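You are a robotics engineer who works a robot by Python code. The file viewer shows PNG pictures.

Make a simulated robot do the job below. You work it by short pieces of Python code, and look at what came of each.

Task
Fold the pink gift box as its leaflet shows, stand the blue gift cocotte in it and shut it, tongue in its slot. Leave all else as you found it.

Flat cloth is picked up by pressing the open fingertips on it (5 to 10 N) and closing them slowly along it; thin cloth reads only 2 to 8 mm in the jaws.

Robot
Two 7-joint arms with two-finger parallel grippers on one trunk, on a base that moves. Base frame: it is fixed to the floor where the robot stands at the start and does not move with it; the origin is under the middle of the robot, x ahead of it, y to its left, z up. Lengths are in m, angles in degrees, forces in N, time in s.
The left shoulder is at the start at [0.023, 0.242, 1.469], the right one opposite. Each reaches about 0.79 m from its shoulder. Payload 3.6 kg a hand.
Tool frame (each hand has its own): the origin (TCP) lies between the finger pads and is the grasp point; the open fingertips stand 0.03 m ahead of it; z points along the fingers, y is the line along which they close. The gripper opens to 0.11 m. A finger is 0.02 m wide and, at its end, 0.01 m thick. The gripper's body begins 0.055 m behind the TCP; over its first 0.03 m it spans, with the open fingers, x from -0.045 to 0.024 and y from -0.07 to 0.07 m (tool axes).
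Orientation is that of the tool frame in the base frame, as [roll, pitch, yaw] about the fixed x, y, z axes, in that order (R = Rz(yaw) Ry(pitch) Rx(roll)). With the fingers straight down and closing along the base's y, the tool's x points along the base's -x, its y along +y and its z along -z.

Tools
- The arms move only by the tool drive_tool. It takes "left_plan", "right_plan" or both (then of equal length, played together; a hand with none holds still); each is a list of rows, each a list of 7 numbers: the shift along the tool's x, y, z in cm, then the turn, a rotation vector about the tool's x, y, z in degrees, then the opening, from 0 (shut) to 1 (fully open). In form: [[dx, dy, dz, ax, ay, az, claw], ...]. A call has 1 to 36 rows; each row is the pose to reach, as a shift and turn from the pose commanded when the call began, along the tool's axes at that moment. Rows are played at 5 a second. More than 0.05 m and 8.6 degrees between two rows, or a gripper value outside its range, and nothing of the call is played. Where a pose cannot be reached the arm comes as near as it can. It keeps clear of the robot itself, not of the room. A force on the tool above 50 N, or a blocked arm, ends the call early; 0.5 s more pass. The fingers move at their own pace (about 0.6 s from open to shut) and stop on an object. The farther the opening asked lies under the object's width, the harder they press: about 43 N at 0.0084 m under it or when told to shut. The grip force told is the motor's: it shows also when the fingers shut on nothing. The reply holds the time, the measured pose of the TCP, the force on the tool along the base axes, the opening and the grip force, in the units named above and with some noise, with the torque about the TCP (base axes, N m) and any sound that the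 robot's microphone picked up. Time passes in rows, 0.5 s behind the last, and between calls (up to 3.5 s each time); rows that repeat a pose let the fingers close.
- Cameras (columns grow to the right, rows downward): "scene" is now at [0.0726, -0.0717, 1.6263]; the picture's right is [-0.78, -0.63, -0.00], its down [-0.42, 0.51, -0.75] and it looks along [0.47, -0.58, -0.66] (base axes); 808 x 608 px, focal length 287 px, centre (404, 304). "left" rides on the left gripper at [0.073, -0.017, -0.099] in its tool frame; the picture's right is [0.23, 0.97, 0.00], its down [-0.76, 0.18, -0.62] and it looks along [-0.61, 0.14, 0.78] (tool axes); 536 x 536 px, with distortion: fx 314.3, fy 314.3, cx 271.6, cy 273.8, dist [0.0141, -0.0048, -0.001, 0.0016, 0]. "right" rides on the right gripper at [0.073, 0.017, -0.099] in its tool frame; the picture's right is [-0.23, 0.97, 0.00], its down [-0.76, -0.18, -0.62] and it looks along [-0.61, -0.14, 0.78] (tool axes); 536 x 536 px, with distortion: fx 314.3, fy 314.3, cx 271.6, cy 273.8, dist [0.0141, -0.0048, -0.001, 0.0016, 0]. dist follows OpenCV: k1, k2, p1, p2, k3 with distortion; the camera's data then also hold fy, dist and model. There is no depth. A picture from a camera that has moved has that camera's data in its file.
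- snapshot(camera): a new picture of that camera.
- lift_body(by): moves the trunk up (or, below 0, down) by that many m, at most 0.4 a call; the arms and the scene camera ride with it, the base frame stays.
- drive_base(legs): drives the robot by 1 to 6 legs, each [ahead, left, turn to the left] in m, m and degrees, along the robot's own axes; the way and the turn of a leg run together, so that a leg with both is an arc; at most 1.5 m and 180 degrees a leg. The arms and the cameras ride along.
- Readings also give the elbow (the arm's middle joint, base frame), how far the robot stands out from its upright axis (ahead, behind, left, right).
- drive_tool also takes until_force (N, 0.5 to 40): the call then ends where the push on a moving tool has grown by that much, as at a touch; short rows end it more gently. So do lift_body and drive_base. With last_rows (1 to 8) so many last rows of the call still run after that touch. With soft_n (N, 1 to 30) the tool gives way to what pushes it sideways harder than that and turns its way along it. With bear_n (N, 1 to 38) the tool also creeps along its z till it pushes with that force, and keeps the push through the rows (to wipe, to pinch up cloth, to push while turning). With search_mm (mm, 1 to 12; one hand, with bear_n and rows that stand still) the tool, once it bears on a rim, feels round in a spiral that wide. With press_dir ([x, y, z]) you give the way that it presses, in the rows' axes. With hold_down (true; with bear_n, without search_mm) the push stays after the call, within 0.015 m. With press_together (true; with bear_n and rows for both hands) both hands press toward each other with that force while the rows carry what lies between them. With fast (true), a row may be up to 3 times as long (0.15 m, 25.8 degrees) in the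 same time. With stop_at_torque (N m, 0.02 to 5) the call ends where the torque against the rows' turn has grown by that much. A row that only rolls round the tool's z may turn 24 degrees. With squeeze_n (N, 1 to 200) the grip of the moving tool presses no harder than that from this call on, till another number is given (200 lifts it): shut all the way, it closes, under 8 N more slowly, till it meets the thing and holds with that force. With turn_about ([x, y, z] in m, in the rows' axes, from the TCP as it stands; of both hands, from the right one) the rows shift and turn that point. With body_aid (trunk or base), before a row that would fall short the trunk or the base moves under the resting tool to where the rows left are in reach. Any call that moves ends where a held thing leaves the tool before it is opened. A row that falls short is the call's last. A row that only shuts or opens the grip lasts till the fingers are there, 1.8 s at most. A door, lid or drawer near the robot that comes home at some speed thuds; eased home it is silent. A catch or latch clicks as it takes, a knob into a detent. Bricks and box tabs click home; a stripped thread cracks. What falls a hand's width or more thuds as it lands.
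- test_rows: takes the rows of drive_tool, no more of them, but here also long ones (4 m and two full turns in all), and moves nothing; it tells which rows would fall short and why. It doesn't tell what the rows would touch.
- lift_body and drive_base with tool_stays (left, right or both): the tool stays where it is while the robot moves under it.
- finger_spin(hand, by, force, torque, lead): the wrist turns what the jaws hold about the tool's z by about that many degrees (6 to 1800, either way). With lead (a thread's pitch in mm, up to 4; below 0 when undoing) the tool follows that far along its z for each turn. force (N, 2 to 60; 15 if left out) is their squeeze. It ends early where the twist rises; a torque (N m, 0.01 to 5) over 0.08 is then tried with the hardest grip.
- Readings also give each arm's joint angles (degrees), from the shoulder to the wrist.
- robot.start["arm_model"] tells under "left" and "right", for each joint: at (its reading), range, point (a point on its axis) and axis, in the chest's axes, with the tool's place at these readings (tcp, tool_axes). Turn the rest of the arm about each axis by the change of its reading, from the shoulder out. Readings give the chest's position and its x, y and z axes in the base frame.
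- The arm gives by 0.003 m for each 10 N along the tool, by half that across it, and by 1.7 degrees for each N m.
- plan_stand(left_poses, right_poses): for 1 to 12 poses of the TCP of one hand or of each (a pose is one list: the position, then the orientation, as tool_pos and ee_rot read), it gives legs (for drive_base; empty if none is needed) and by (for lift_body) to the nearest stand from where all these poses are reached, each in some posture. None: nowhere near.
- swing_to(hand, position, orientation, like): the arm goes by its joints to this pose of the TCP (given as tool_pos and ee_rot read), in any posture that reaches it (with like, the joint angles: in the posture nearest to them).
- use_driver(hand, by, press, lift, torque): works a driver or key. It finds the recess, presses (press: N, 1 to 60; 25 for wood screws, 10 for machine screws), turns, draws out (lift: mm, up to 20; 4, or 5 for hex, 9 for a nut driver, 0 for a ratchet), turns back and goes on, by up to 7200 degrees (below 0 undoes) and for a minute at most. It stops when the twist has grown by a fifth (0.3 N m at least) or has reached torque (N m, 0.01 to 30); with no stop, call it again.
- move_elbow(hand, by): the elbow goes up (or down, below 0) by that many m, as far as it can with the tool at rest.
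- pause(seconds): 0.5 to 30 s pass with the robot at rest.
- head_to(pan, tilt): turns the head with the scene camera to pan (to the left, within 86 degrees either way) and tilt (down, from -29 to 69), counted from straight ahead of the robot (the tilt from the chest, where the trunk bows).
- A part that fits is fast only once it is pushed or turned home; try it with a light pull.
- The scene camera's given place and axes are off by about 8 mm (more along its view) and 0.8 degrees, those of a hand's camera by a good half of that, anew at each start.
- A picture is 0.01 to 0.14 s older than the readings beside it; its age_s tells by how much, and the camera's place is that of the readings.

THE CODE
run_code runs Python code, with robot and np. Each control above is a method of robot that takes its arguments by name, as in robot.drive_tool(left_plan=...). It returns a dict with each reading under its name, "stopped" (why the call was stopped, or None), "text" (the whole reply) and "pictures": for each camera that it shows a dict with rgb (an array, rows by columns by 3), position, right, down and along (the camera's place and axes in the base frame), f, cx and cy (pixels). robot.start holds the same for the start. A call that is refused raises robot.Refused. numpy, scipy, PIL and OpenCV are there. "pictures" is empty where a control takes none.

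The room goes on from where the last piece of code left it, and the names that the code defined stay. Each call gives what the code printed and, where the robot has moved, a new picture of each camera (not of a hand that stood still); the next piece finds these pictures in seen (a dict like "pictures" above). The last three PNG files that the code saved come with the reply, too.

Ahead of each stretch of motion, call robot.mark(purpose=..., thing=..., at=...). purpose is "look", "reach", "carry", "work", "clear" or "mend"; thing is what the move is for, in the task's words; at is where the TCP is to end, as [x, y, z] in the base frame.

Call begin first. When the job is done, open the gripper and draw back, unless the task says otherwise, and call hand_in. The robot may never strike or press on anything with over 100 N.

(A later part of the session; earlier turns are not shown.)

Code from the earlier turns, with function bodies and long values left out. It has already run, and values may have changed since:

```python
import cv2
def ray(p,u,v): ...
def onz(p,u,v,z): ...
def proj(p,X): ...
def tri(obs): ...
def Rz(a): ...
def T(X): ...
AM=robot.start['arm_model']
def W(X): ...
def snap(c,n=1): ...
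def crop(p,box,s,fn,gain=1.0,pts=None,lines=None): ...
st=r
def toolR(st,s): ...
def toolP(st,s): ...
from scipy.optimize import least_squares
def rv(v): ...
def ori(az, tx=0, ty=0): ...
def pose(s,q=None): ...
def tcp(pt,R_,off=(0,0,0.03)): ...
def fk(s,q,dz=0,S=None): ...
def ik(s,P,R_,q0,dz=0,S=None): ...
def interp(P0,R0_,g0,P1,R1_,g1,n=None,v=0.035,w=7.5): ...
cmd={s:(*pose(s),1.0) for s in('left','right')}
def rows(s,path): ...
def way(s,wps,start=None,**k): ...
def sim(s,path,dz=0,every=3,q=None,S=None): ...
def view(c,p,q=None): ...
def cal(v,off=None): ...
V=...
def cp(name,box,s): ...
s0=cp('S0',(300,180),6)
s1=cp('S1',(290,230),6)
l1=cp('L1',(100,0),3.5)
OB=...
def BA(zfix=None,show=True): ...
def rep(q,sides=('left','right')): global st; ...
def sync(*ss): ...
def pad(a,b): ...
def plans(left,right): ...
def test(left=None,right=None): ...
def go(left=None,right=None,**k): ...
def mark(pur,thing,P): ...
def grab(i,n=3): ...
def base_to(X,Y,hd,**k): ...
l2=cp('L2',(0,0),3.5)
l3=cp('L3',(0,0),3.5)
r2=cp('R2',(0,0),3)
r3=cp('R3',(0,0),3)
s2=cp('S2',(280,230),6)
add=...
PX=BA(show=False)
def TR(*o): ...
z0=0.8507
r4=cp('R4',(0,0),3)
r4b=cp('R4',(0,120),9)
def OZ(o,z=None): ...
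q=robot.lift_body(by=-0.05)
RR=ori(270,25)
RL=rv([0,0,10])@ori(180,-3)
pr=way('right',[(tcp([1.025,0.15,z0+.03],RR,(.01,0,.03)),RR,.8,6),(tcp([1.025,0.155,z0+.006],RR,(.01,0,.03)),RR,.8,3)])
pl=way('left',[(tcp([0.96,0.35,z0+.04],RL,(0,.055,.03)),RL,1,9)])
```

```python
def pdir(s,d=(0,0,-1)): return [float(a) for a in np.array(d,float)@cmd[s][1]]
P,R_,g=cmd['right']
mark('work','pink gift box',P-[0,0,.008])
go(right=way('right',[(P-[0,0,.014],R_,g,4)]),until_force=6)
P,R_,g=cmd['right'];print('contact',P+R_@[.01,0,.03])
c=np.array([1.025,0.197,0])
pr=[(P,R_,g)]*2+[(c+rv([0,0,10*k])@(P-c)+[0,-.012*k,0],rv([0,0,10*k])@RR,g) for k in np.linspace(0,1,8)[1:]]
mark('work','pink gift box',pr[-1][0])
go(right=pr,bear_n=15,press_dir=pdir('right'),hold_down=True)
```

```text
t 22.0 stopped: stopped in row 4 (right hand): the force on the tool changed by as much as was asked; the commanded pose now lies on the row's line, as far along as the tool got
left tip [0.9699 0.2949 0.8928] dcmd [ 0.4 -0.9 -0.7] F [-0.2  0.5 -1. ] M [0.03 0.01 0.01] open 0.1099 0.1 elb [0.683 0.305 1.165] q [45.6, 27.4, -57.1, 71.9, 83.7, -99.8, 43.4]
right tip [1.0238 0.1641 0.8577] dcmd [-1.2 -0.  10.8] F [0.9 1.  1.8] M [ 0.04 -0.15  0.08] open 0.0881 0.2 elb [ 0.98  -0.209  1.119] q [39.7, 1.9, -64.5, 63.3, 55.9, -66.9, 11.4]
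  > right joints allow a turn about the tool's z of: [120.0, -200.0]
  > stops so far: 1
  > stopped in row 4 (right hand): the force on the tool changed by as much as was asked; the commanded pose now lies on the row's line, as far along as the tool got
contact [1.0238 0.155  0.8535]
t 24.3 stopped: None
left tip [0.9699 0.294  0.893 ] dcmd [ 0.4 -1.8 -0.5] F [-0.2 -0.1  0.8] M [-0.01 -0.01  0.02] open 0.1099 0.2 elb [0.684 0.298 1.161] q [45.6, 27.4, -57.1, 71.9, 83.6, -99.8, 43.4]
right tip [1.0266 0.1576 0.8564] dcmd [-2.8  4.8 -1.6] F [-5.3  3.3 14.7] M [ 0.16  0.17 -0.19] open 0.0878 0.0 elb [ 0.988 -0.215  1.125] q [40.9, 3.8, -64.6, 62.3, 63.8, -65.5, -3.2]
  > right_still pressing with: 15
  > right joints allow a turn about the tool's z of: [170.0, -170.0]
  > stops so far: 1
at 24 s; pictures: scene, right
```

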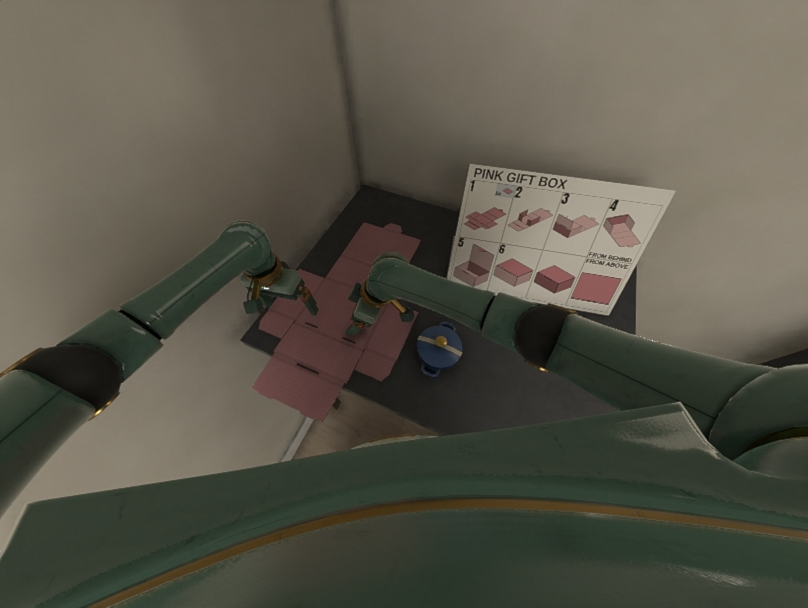

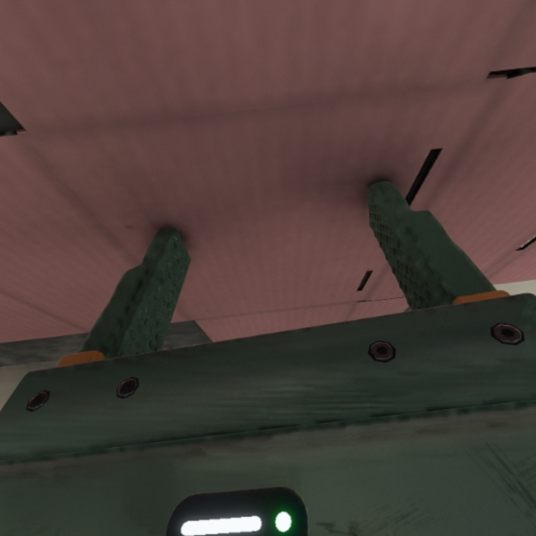

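```python
grab(5)
# box model: origin at floor centre of the unmoved blank
BOX=dict(c=np.array([1.025,0.197,z0]),yaw=0.0)
XF,XB,YS,HS,XE=-0.077,0.076,0.0965,0.082,-0.068
def Bf(p): return BOX['c']+np.array(p,float)@rv([0,0,BOX['yaw']]).T
def Bi(P): return (np.array(P)-BOX['c'])@rv([0,0,BOX['yaw']])
ANG=dict(L=0,R=0,eL=0,eR=0,F=0,t=0,i=0,B=0,lid=0,tg=0)
def panels(A):
    out=[]
    def add(o,R_,poly): out.append(np.array([o+R_@np.array([x,y,0.]) for x,y in poly]))
    rect=lambda x0,x1,y0,y1:[(x0,y0),(x1,y0),(x1,y1),(x0,y1)]
    O=np.zeros(3);I=np.eye(3)
    add(O,I,rect(XF,XB,-YS,YS))
    for sg,k in((1,'L'),(-1,'R')):
        add(O,I,rect(-.0663,-.062,sg*.0347,sg*.071))
        o=np.array([0,sg*YS,0]);R_=rv([sg*A[k],0,0]);add(o,R_,rect(XE,.074,0,sg*HS))
        o=o+[XE,0,0];R_=R_@rv([0,A['e'+k],0]);add(o,R_,[(0,sg*.003),(-.055,sg*.003),(-.055,sg*.071),(-.035,sg*.08),(0,sg*.08)])
    o=np.array([XF,0,0]);R_=rv([0,A['F'],0]);add(o,R_,rect(-.082,0,-.098,.098))
    o=o+R_@[-.082,0,0];R_=R_@rv([0,A['t'],0]);add(o,R_,rect(-.009,0,-.094,.094));add(o,R_,rect(-.0065,-.0012,-.0297,.0297))
    o=o+R_@[-.009,0,0];R_=R_@rv([0,A['i'],0]);add(o,R_,[(0,-.094),(-.081,-.091),(-.081,.091),(0,.094)])
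    o=np.array([XB,0,0]);R_=rv([0,-A['B'],0]);add(o,R_,rect(0,.087,-.0965,.0965))
    o=o+R_@[.087,0,0];R_=R_@rv([0,-A['lid'],0]);add(o,R_,rect(0,.149,-.0965,.0965))
    o=o+R_@[.149,0,0];R_=R_@rv([0,-A['tg'],0]);add(o,R_,[(0,-.028),(.012,-.028),(.03,-.0165),(.03,.0165),(.012,.028),(0,.028)])
    return [Bf(p) for p in out]
def over(k,box,s,fn,gain=1.6,A=None):
    v=V[k];ls=[]
    for p in panels(A or ANG):
        for a,b in zip(p,np.roll(p,-1,0)):
            Q=a+(b-a)*np.linspace(0,1,12)[:,None];d=Q-v['position'];ok=(d@v['along'])/np.linalg.norm(d,axis=1)>0.5
            uv=proj(v,Q);ls+=[(uv[i],uv[i+1]) for i in range(11) if ok[i] and ok[i+1]]
    if k[0]=='S': ls=[(a-.5,b-.5) for a,b in ls]
    crop(v,box,s,fn,gain,lines=ls)
over('L5',(0,0,536,360),3,'a.png')
# corner line of the room
def cornerpt(k,v,u0,u1):
    g=cv2.GaussianBlur(V[k]['rgb'].astype(np.float32).sum(2),(0,0),1.5)[v-3:v+4,u0:u1].mean(0);return u0+np.argmin(g)+(.5 if k[0]=='S' else 0)
A_=np.zeros((2,2));b_=np.zeros(2);ls=[]
for k,v,u0,u1 in [('S0',200,315,345),('S0',100,300,325),('S1',170,340,370),('S2',170,355,385),('S4',150,340,370),('R2',270,8,35),('R3',300,8,35),('R4',310,25,55)]:
    u=cornerpt(k,v,u0,u1);o,d=ray(V[k],u,v);d=d[:2]/np.linalg.norm(d[:2]);M=np.eye(2)-np.outer(d,d);A_+=M;b_+=M@o[:2];ls.append((k,u,o,d))
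X=np.linalg.solve(A_,b_);print(X,[(k,u,round(float(d[0]*(X-o[:2])[1]-d[1]*(X-o[:2])[0]),4)) for k,u,o,d in ls])
crop(V['S5'],(200,200,440,430),6,'b.png',1.6)
```

```text
[1.5192 0.4025] [('S0', np.float64(330.5), 0.0014), ('S0', np.float64(312.5), -0.0019), ('S1', np.float64(357.5), -0.0005), ('S2', np.float64(372.5), 0.0006), ('S4', np.float64(357.5), 0.0018), ('R2', np.int64(20), -0.0008), ('R3', np.int64(19), -0.0014), ('R4', np.int64(39), 0.0007)]
at 24 s; pictures: a.png, b.png
```

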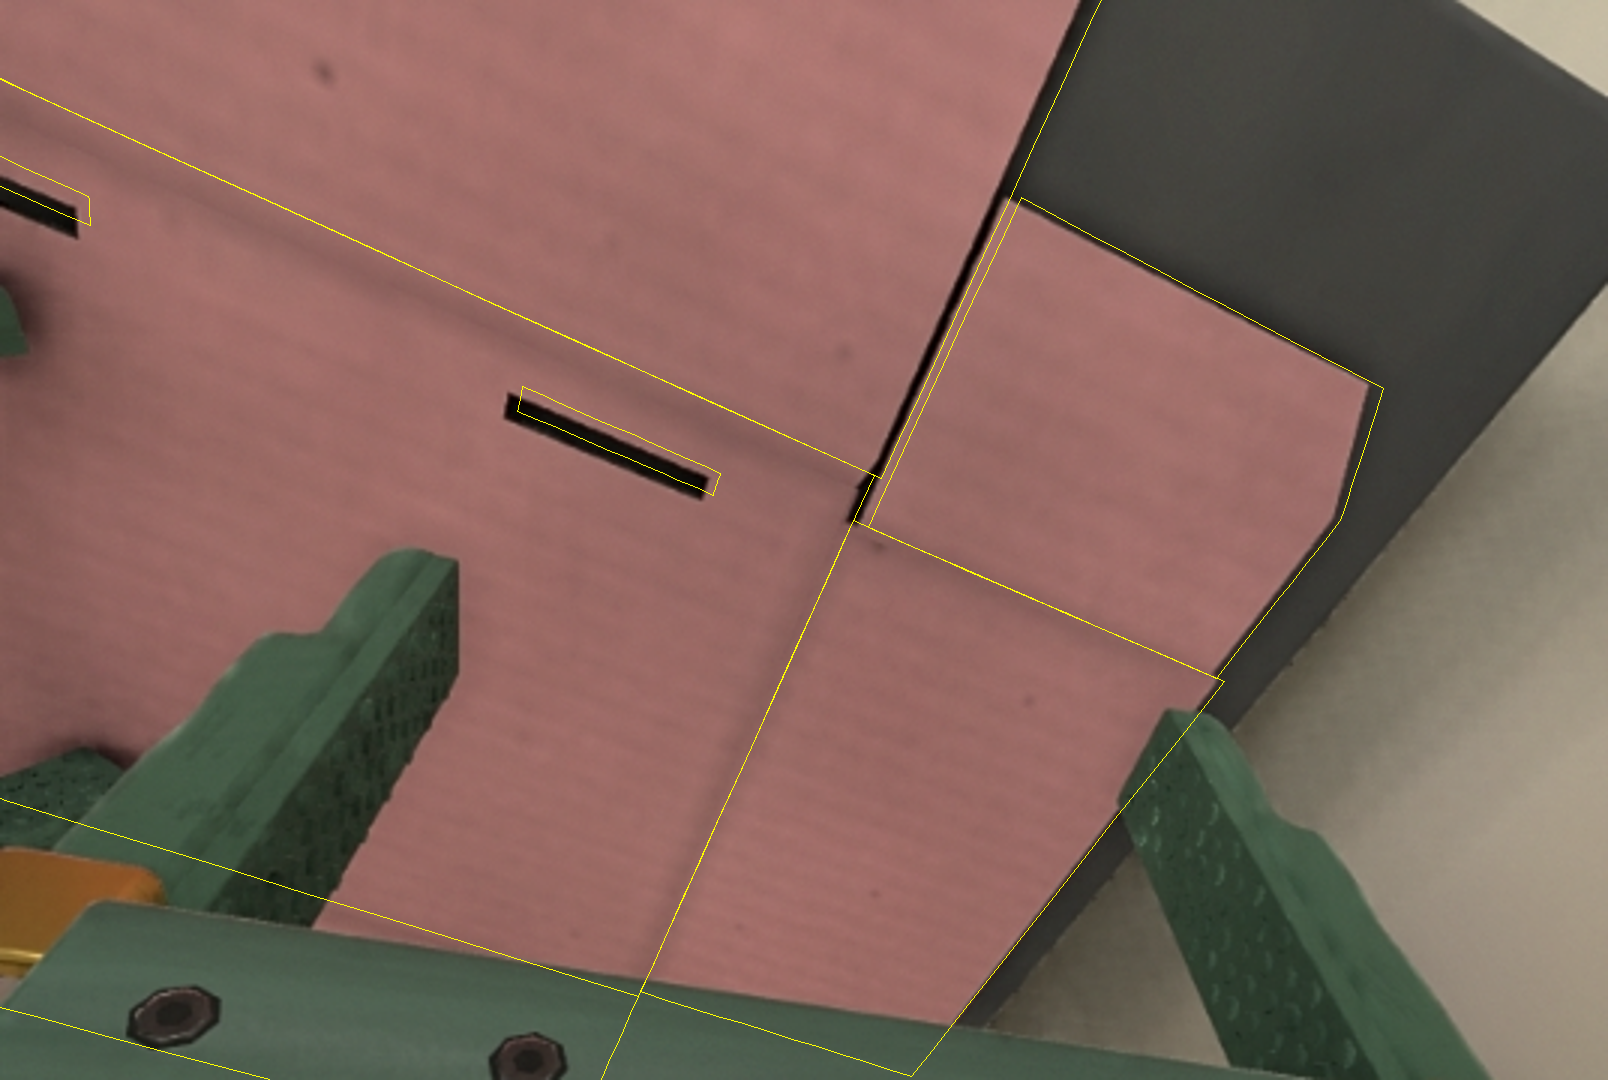

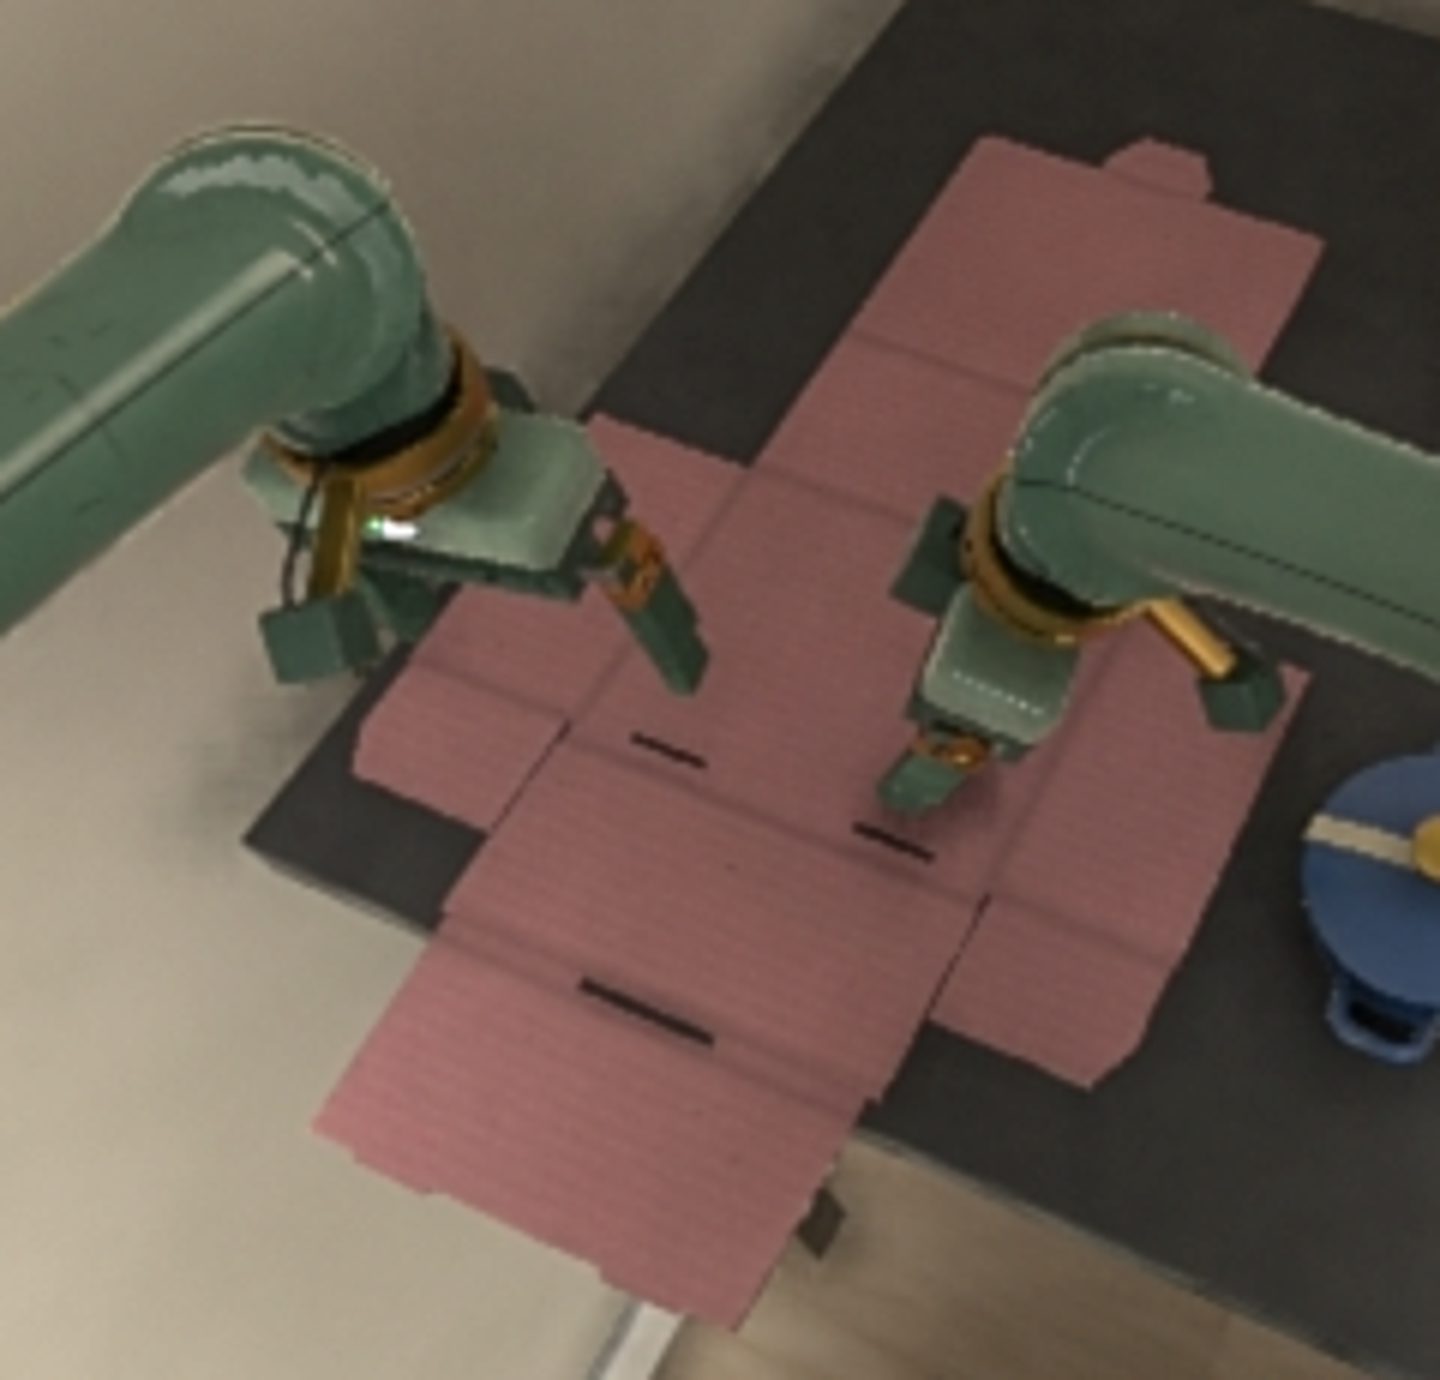

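```python
def sim(s,path,dz=0,every=3,q=None,S=None):
    q0=np.array(st[s+'_joint angles']) if q is None else np.array(q);q=q0
    rg=np.array(AM[s]['range'])
    for i,(P,R_,g) in enumerate(path):
        if i%every==every-1 or i==len(path)-1:
            def f(q):
                p,Rq,_=fk(s,q,dz,S)
                return np.r_[(p-P)*1000,cv2.Rodrigues(Rq@R_.T)[0][:,0]*200,(q-q0)*0.05]
            o=least_squares(f,np.clip(q,rg[:,0]+3.1,rg[:,1]-3.1),bounds=(rg[:,0]+3,rg[:,1]-3),max_nfev=80,diff_step=None,jac='3-point');q=o.x
            pt=fk(s,q,dz,S)[2];print(s,i,q.round(0),'err %.1f'%np.linalg.norm(o.fun[:6]),'elb',pt[3].round(3),'wr',pt[5].round(3))
    return q
def sim(s,path,dz=0,every=3,q=None,S=None):
    q0=np.array(st[s+'_joint angles']) if q is None else np.array(q,float);q=q0.copy()
    rg=np.array(AM[s]['range'])
    for i,(P,R_,g) in enumerate(path):
        if i%every==every-1 or i==len(path)-1:
            def f(q):
                p,Rq,_=fk(s,q,dz,S)
                return np.r_[(p-P)*1000,(Rq-R_).ravel()*150,(q-q0)*0.05]
            o=least_squares(f,np.clip(q,rg[:,0]+3.1,rg[:,1]-3.1),bounds=(rg[:,0]+3,rg[:,1]-3),max_nfev=80);q=o.x
            pt=fk(s,q,dz,S)[2];print(s,i,q.round(0),'err %.1f'%np.linalg.norm(o.fun[:12]),'elb',pt[3].round(3),'wr',pt[5].round(3))
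    return q
sim('right',[(tcp([1.025,0.155,z0+.006],RR,(.01,0,.03)),RR,1)],q=[30.3, 37.6, -56.4, 111.9, 66.7, -70.8, 14.2])
sim('left',[cmd['left']],q=[47.7, 23.7, -61.9, 84.6, 88.5, -110.6, 58.0])
PADL=(0,.055,.03)
Ra=rv([0,0,10])@ori(180,-7)
for X in (0.835,0.88): sim('left',[(tcp([X,0.305,z0-.006],Ra,PADL),Ra,1)])
```

```text
right 0 [ 40.   2. -65.  64.  56. -67.  12.] err 0.1 elb [ 0.981 -0.208  1.122] wr [1.025 0.071 1.06 ]
left 0 [ 46.  28. -58.  72.  84. -99.  44.] err 0.0 elb [0.683 0.303 1.165] wr [0.968 0.307 1.113]
left 0 [ 28.  44. -57.  97.  79. -90.  48.] err 0.0 elb [0.565 0.321 1.15 ] wr [0.84  0.278 1.07 ]
left 0 [ 33.  37. -58.  88.  80. -92.  47.] err 0.0 elb [0.606 0.309 1.142] wr [0.885 0.278 1.07 ]
at 24 s; pictures: none, as the robot has not moved
```

```python
piv=np.array([1.07,0.157,0]);e0=np.array([0.835,0.288,z0-.006])
Ra=rv([0,0,8])@ori(180,-7)
pl=way('left',[(tcp([0.85,0.31,z0+.025],Ra,PADL),Ra,1,4),(tcp([0.835,0.300,z0-.006],Ra,PADL),Ra,1,2)])
mark('reach','pink gift box',pl[-1][0])
for a in np.linspace(0,15,7):
    Rb=rv([0,0,8+7*a/15])@ori(180,-7);pl.append((tcp(piv+rv([0,0,a])@(e0-piv),Rb,PADL),Rb,1))
BOX['c']=piv+rv([0,0,15])@(BOX['c']-piv);BOX['yaw']=15
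RL=rv([0,0,15])@ori(180,-3)
pl2=way('left',[(pl[-1][0]+[0,.012,.02],Rb,1,2),(tcp(Bf([-.045,.183,.025]),RL,PADL),RL,1,5)],start=pl[-1])
sim('left',pl+pl2)
if test(pl+pl2):
    mark('work','pink gift box',pl2[-1][0]);go(pl+pl2);grab(6);over('L6',(0,0,536,360),3,'a.png')
```

```text
left 2 [ 35.  40. -57.  93.  85. -97.  49.] err 0.0 elb [0.6   0.325 1.158] wr [0.882 0.289 1.104]
left 5 [ 28.  44. -58.  98.  79. -90.  47.] err 0.0 elb [0.565 0.321 1.15 ] wr [0.839 0.272 1.07 ]
left 8 [ 26.  43. -59. 103.  76. -91.  55.] err 0.1 elb [0.56  0.314 1.143] wr [0.829 0.24  1.07 ]
left 11 [ 23.  42. -60. 107.  72. -92.  64.] err 0.1 elb [0.554 0.305 1.135] wr [0.819 0.207 1.07 ]
left 14 [ 24.  44. -60. 111.  75. -95.  68.] err 0.1 elb [0.552 0.314 1.143] wr [0.816 0.208 1.09 ]
left 17 [ 34.  38. -58.  93.  81. -97.  58.] err 0.0 elb [0.608 0.315 1.148] wr [0.888 0.267 1.095]
left 19 [ 41.  32. -57.  78.  82. -98.  49.] err 0.0 elb [0.653 0.309 1.156] wr [0.937 0.307 1.098]
test: every row is in reach
t 28.8 stopped: None
left tip [0.9406 0.2934 0.8782] dcmd [ 1.1 -2.4 -0.4] F [-0.3 -0.  -0.1] M [ 0.01  0.01 -0.02] open 0.1099 0.0 elb [0.655 0.308 1.156] q [41.2, 31.5, -56.6, 77.5, 82.3, -97.6, 48.6]
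right tip [1.0288 0.1537 0.8568] dcmd [ 2.2 -3.5  0.6] F [ 1.4 -2.5 15.1] M [-0.04  0.11  0.29] open 0.0881 0.1 elb [ 0.989 -0.214  1.125] q [41.1, 4.0, -64.6, 62.4, 64.4, -66.6, -3.7]
  > right_still pressing with: 15
  > left joints allow a turn about the tool's z of: [220.0, -120.0]
  > stops so far: 1
at 29 s; pictures: scene, right, left, a.png
```

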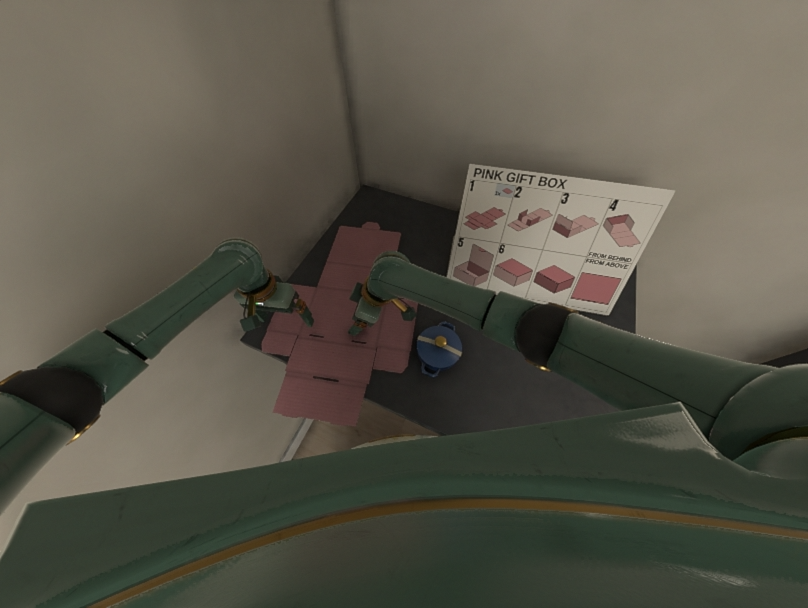

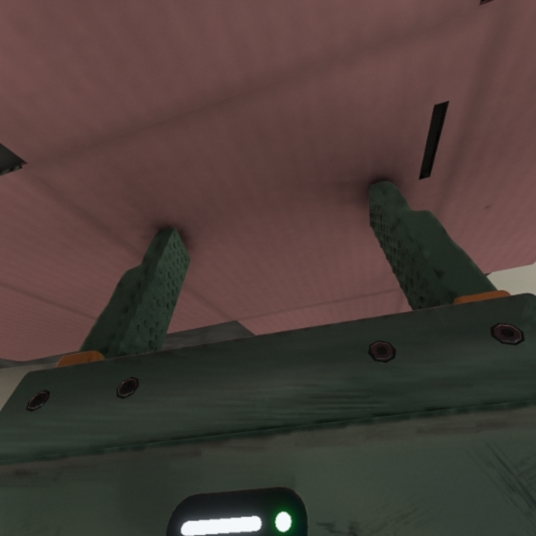

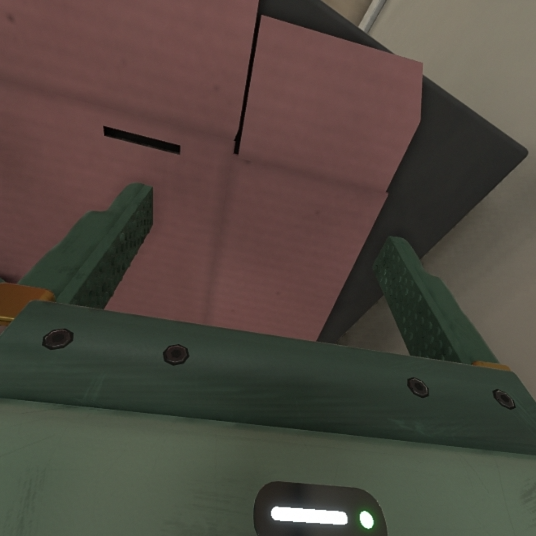

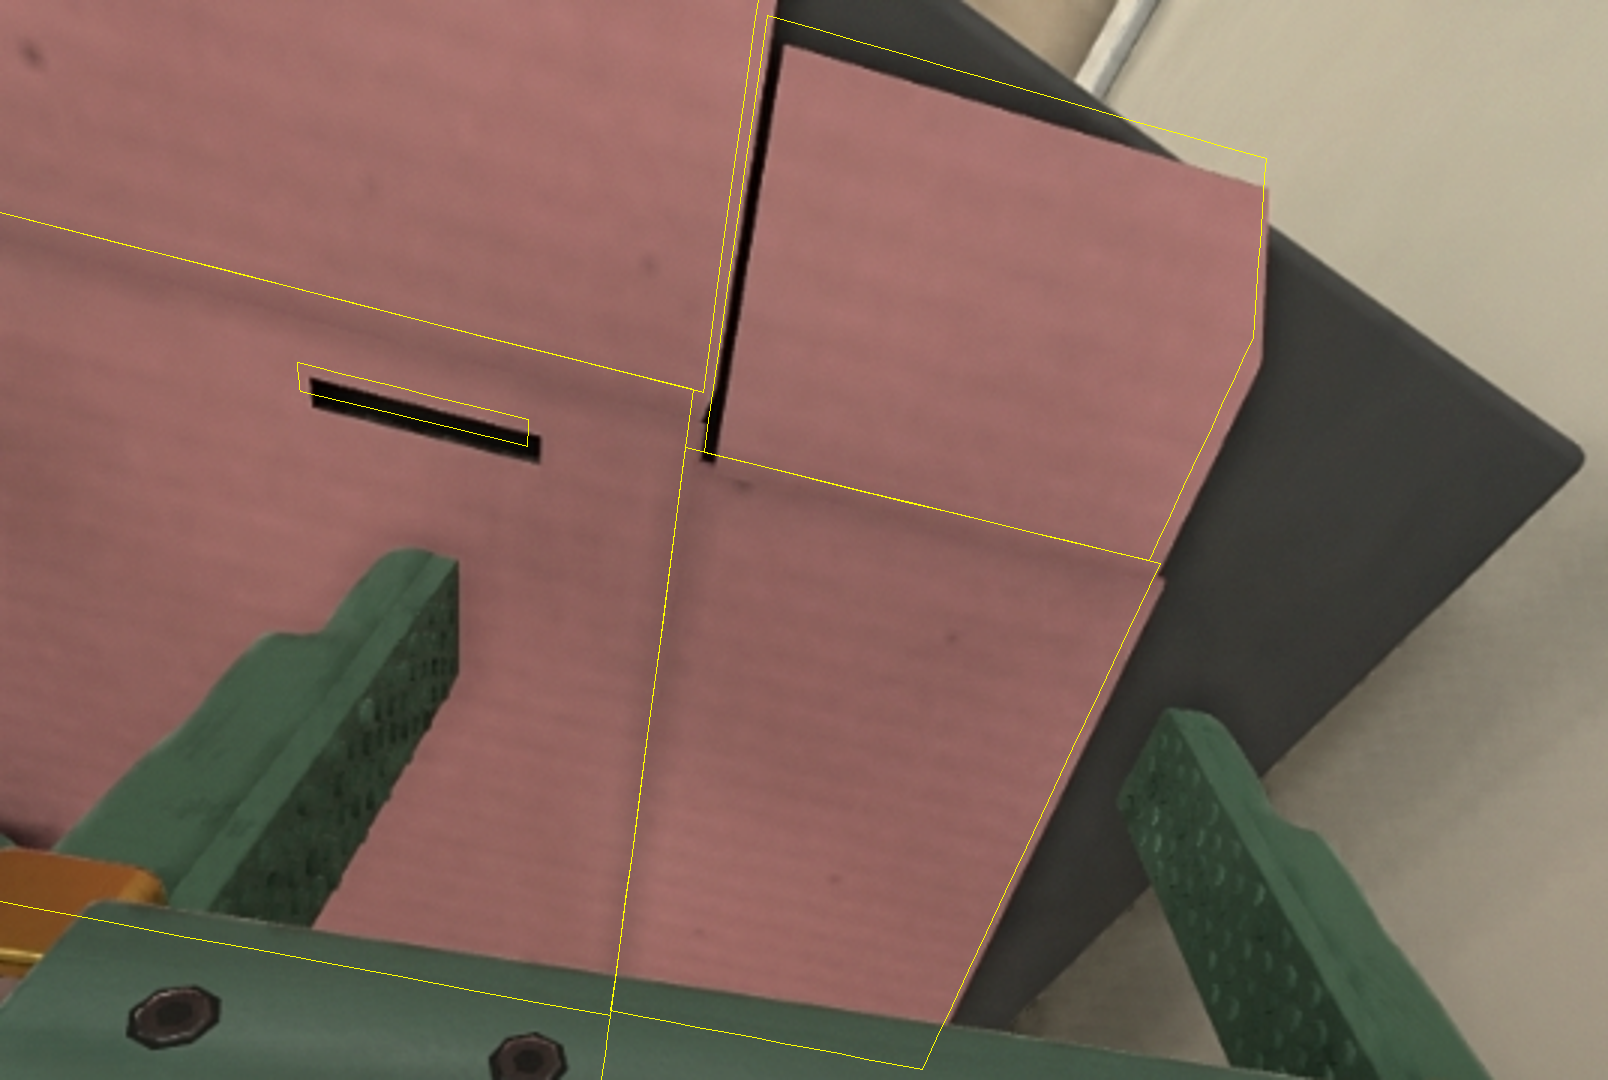

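```python
FB={k:np.r_[v[:2]-[1.025,.197],0] for k,v in PX.items()}
def fitbox(ob,freez=False):
    def f(x):
        c=np.array([x[0],x[1],x[3] if freez else z0]);R_=rv([0,0,x[2]])
        return np.r_[np.concatenate([proj(V[o[0]],c+R_@(FB[n] if isinstance(n,str) else np.array(n)))[0]-o[1:] for n,o in ob]),(x[3]-z0)*1]
    o=least_squares(f,[*BOX['c'][:2],BOX['yaw'],z0]);print(o.x,o.fun.round(1))
    if not freez: BOX['c']=np.array([*o.x[:2],z0]);BOX['yaw']=o.x[2]
l6=cp('L6',(0,0),3)
ob=[('bR_',l6(311,392)),('bL_',l6(540,450)),('cutL',l6(709,463)),('sLf',l6(1166,580)),('eL',l6(1269,188)),('eLin',l6(785,45)),('sp1',l6(30,55))]
fitbox(ob,True);fitbox(ob)
def RB(): return rv([0,0,BOX['yaw']])
RL=RB()@ori(180,-3)
xs=-.045
pl=way('left',[(tcp(Bf([xs,.1855,.006]),RL,PADL),RL,1,3),(tcp(Bf([xs,.1855,-.006]),RL,PADL),RL,1,8)])
mark('reach','pink gift box, left side wall',pl[-1][0]);go(pl,until_force=3)
def pt(s,off): P,R_=pose(s);return Bi(P+R_@np.array(off))
print(pt('left',PADL),pt('left',(0,-.055,.03)))
```

```text
[ 1.0176  0.1854 14.662   0.8502] [ 0.4 -0.1 -0.2  0.1 -0.5  1.1 -0.8 -0.1  0.6 -0.4 -0.2 -0.2  0.4 -0.2 -0. ]
[ 1.0176  0.1855 14.6744  0.8507] [ 0.1  0.2 -0.4  0.4 -0.5  1.3 -0.3  0.2  1.3 -0.4 -0.1 -0.3 -0.4 -0.2  0. ]
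t 31.4 stopped: stopped in row 10 (left hand): the force on the tool changed by as much as was asked; the commanded pose now lies on the row's line, as far along as the tool got
left tip [0.9415 0.2999 0.8541] dcmd [ 0.5 -0.4  6.6] F [-0.1 -0.1  0.2] M [0.03 0.01 0.02] open 0.1099 0.1 elb [0.661 0.298 1.15 ] q [40.5, 29.4, -56.6, 71.5, 79.1, -93.0, 43.0]
right tip [1.0288 0.1537 0.8568] dcmd [ 2.2 -3.5  0.6] F [ 0.3 -4.1 14.4] M [-0.07  0.01  0.26] open 0.0881 0.0 elb [ 0.989 -0.214  1.125] q [41.1, 4.0, -64.6, 62.3, 64.3, -66.6, -3.6]
  > right_still pressing with: 15
  > left joints allow a turn about the tool's z of: [210.0, -130.0]
  > stops so far: 1
  > stopped in row 10 (left hand): the force on the tool changed by as much as was asked; the commanded pose now lies on the row's line, as far along as the tool got
[-0.0442  0.1849  0.0004] [-0.0451  0.0751  0.0065]
at 31 s; pictures: scene, left
```

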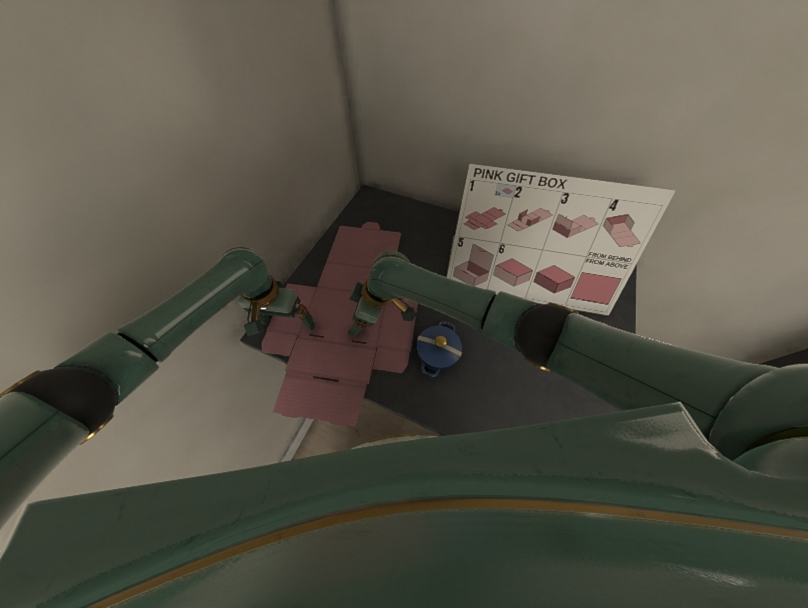

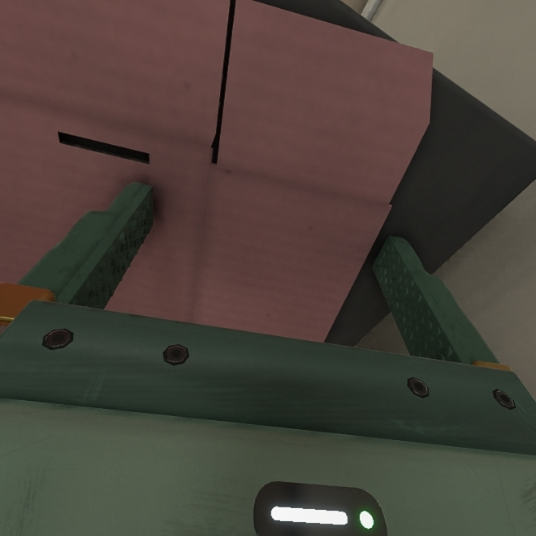

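```python
ZH=0.001   # crease height as the fingertips read it
def arcL(th,r,tilt=-3,g=1,x=None):
    R_=RB()@ori(180,tilt);a=np.radians(th)
    return (tcp(Bf([xs if x is None else x,YS+r*np.cos(a),r*np.sin(a)]),R_,(0,.055*g,.03)),R_,g)
mark('work','pink gift box, left side wall',arcL(20,.08)[0])
go([arcL(0,r) for r in (.085,.082,.0795)]);print(pt('left',PADL))
F=T(st['left_ft_force'])@RB();print(F)
if 2.5<F[1]<12:
    go([arcL(t,.0795) for t in (2,5,9,14,20)]);print(pt('left',PADL))
```

```text
t 32.3 stopped: None
left tip [0.9416 0.2939 0.853 ] dcmd [-1.8  2.4 -0.5] F [ 0.8  6.9 -0.4] M [ 0.23 -0.02 -0.13] open 0.1099 0.2 elb [0.66  0.3   1.148] q [40.2, 29.2, -57.1, 72.9, 78.2, -93.5, 45.4]
right tip [1.0287 0.1537 0.8568] dcmd [ 2.1 -3.5  0.6] F [-0.8 -5.7 16.2] M [-0.07  0.01  0.24] open 0.0881 0.0 elb [ 0.989 -0.214  1.125] q [41.1, 4.1, -64.6, 62.5, 64.3, -66.8, -3.5]
  > right_still pressing with: 15
  > left joints allow a turn about the tool's z of: [220.0, -130.0]
  > stops so far: 1
[-0.0459  0.1791 -0.0001]
[ 2.505   6.4981 -0.4   ]
t 33.8 stopped: None
left tip [0.9428 0.2855 0.881 ] dcmd [-1.8 -1.   0.3] F [0.4 0.3 0. ] M [-0.    0.01 -0.01] open 0.1099 0.1 elb [0.658 0.307 1.153] q [41.3, 30.8, -57.0, 78.2, 81.7, -98.3, 50.3]
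right tip [1.0287 0.1538 0.8568] dcmd [ 2.1 -3.5  0.6] F [ 0.  -4.1 14.4] M [-0.09  0.02  0.25] open 0.0881 0.1 elb [ 0.989 -0.214  1.125] q [41.1, 4.0, -64.6, 62.4, 64.3, -66.6, -3.6]
  > right_still pressing with: 15
  > left joints allow a turn about the tool's z of: [220.0, -120.0]
  > stops so far: 1
[-0.047   0.1707  0.0275]
at 34 s; pictures: scene, left
```

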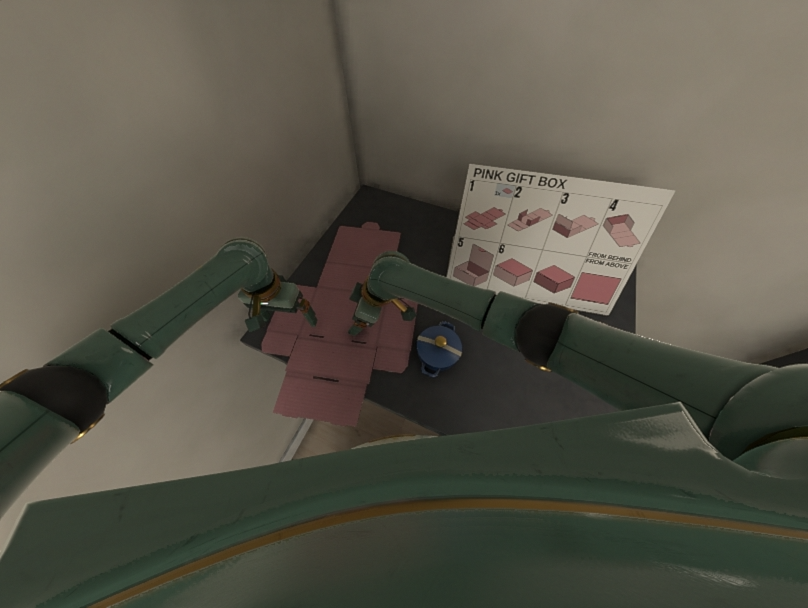

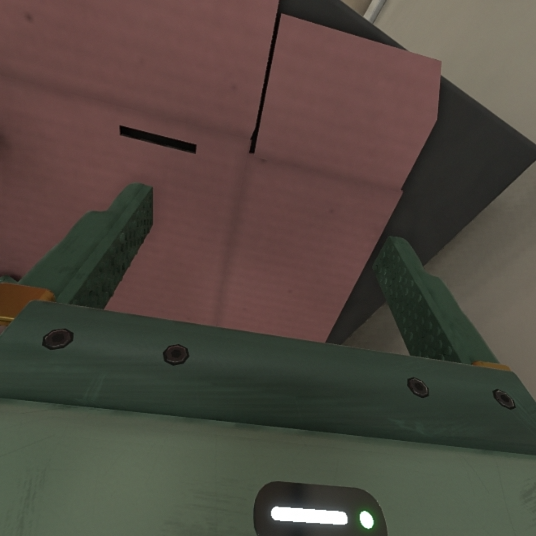

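```python
grab(7);over('L7',(0,0,536,360),3,'a.png');over('R7',(150,200,536,360),4,'b.png',2.2)
```

```text
at 34 s; pictures: a.png, b.png
```

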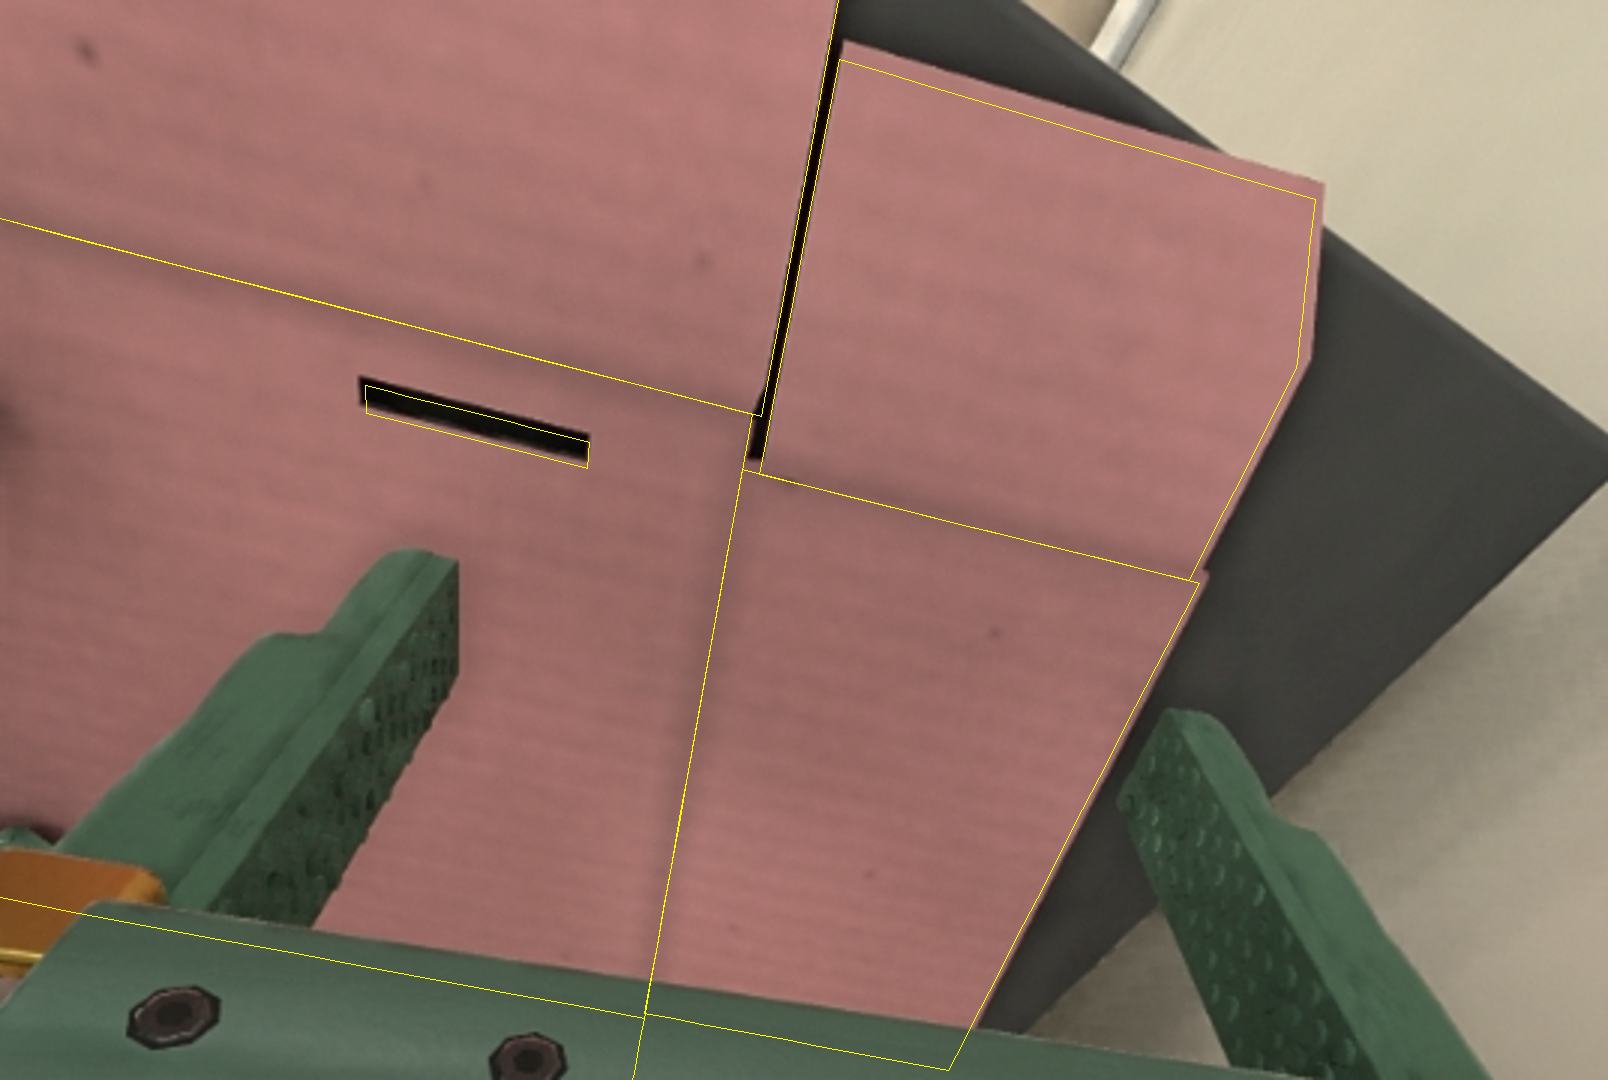

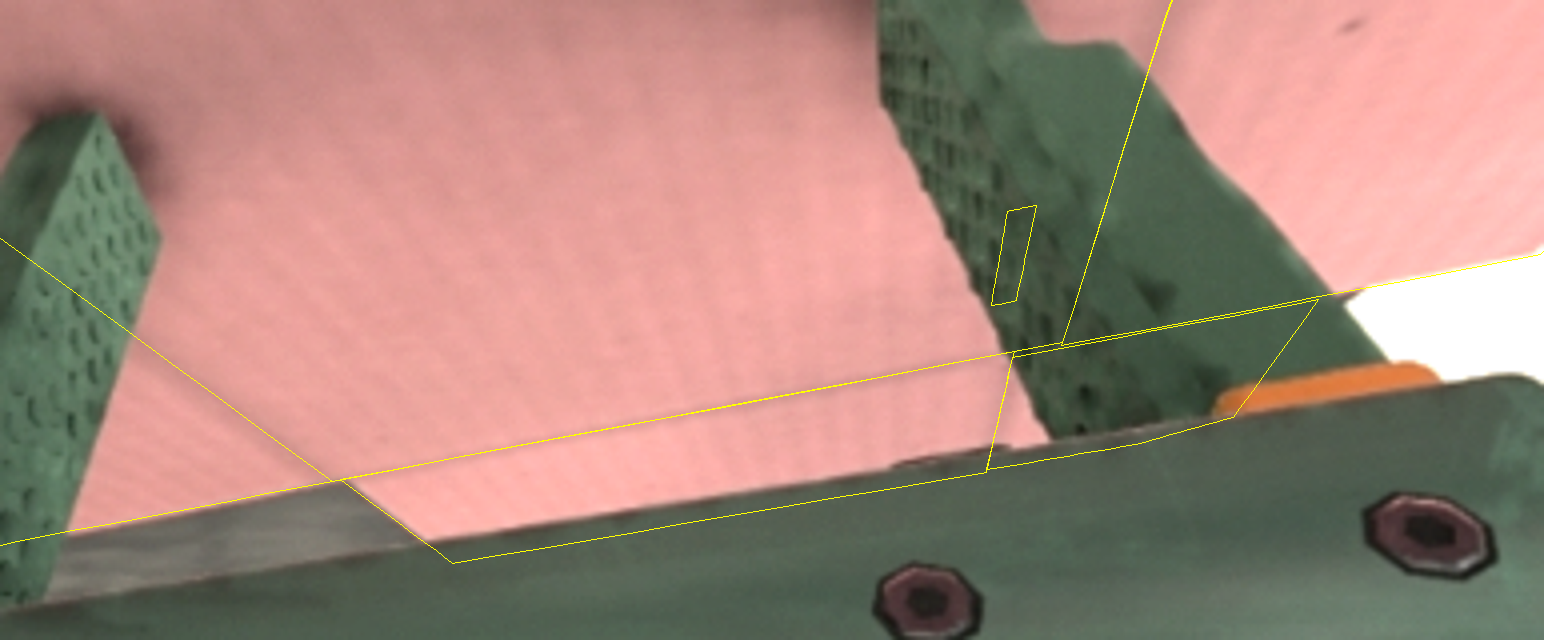

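```python
sync('right')
mark('work','pink gift box',cmd['right'][0])
go(right=[cmd['right']]*3,bear_n=28,press_dir=pdir('right'),hold_down=True)
xs=-.02
pl=way('left',[(tcp(Bf([xs,.184,.008]),RL,PADL),RL,1,3),(tcp(Bf([xs,.183,-.0005]),RL,PADL),RL,1,2),(tcp(Bf([xs,.1738,-.0005]),RL,PADL),RL,1,3)])
mark('mend','pink gift box, left side wall',pl[-1][0]);go(pl);print(pt('left',PADL))
F=T(st['left_ft_force'])@RB();print(F)
if 7<F[1]<22:
    pl=[arcL(t,.0770) for t in (6,16,28,40,52,62)]
    mark('work','pink gift box, left side wall',pl[-1][0]);go(pl);print(pt('left',PADL))
```

```text
t 34.5 stopped: None
left tip [0.9435 0.2844 0.8798] dcmd [-1.1 -2.2 -0.9] F [-0.9 -0.6 -0.2] M [-0.02  0.   -0.03] open 0.1099 0.0 elb [0.658 0.307 1.153] q [41.3, 30.8, -57.0, 78.1, 81.7, -98.2, 50.2]
right tip [1.0287 0.1538 0.8567] dcmd [ 0.  -0.1 -0.1] F [ 0.3 -6.  29. ] M [-0.14  0.08  0.28] open 0.0881 0.1 elb [ 0.99  -0.213  1.126] q [41.1, 3.9, -64.5, 61.9, 64.4, -66.1, -4.2]
  > left_mean force: [-0.11, 0.14, -0.13]
  > right_mean force: [-4.44, -3.76, 23.47]
  > right_still pressing with: 28
  > right joints allow a turn about the tool's z of: [170.0, -170.0]
  > stops so far: 1
t 36.4 stopped: None
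left tip [0.9638 0.2994 0.8529] dcmd [-4.2  3.6 -0.1] F [-1.9  8.8 -0.2] M [0.3  0.08 0.01] open 0.1099 0.2 elb [0.684 0.287 1.151] q [43.4, 24.6, -56.9, 64.5, 77.6, -92.7, 42.1]
right tip [1.0286 0.1538 0.8567] dcmd [-0.   0.1  0. ] F [ 0.  -9.  29.4] M [-0.16  0.12  0.17] open 0.0881 0.0 elb [ 0.99  -0.213  1.126] q [41.1, 4.0, -64.5, 62.1, 64.5, -66.4, -3.9]
  > right_still pressing with: 28
  > left joints allow a turn about the tool's z of: [210.0, -130.0]
  > stops so far: 1
[-0.0231  0.1788  0.0001]
[ 0.367   9.0197 -0.2   ]
t 38.8 stopped: None
left tip [0.9786 0.2542 0.922 ] dcmd [-0.1 -1.4  0.5] F [-0.4  0.2 -0.1] M [ 0.03  0.02 -0.01] open 0.1099 0.0 elb [0.689 0.299 1.165] q [46.5, 26.2, -57.9, 79.6, 86.1, -106.5, 59.1]
right tip [1.0287 0.1539 0.8568] dcmd [-0.1  0.1  0. ] F [ 0.5 -6.7 28.5] M [-0.1   0.1   0.22] open 0.0881 0.0 elb [ 0.989 -0.214  1.126] q [41.1, 3.9, -64.5, 62.0, 64.4, -66.2, -4.1]
  > right_still pressing with: 28
  > left joints allow a turn about the tool's z of: [230.0, -110.0]
  > stops so far: 1
[-0.0202  0.1313  0.0685]
at 39 s; pictures: scene, left
```

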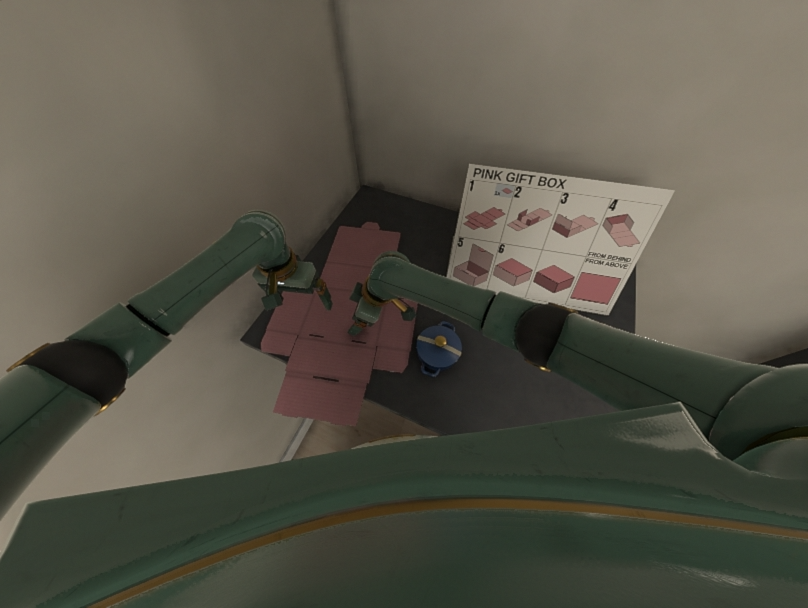

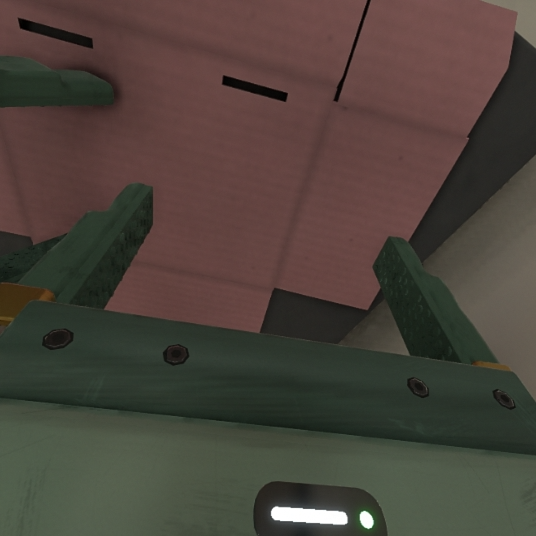

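```python
grab(8);over('L8',(0,0,536,360),3,'a.png');crop(V['R8'],(150,280,400,360),6,'b.png',2.2);crop(V['R6'],(150,280,400,360),6,'c.png',2.2)
```

```text
at 39 s; pictures: a.png, b.png, c.png
```

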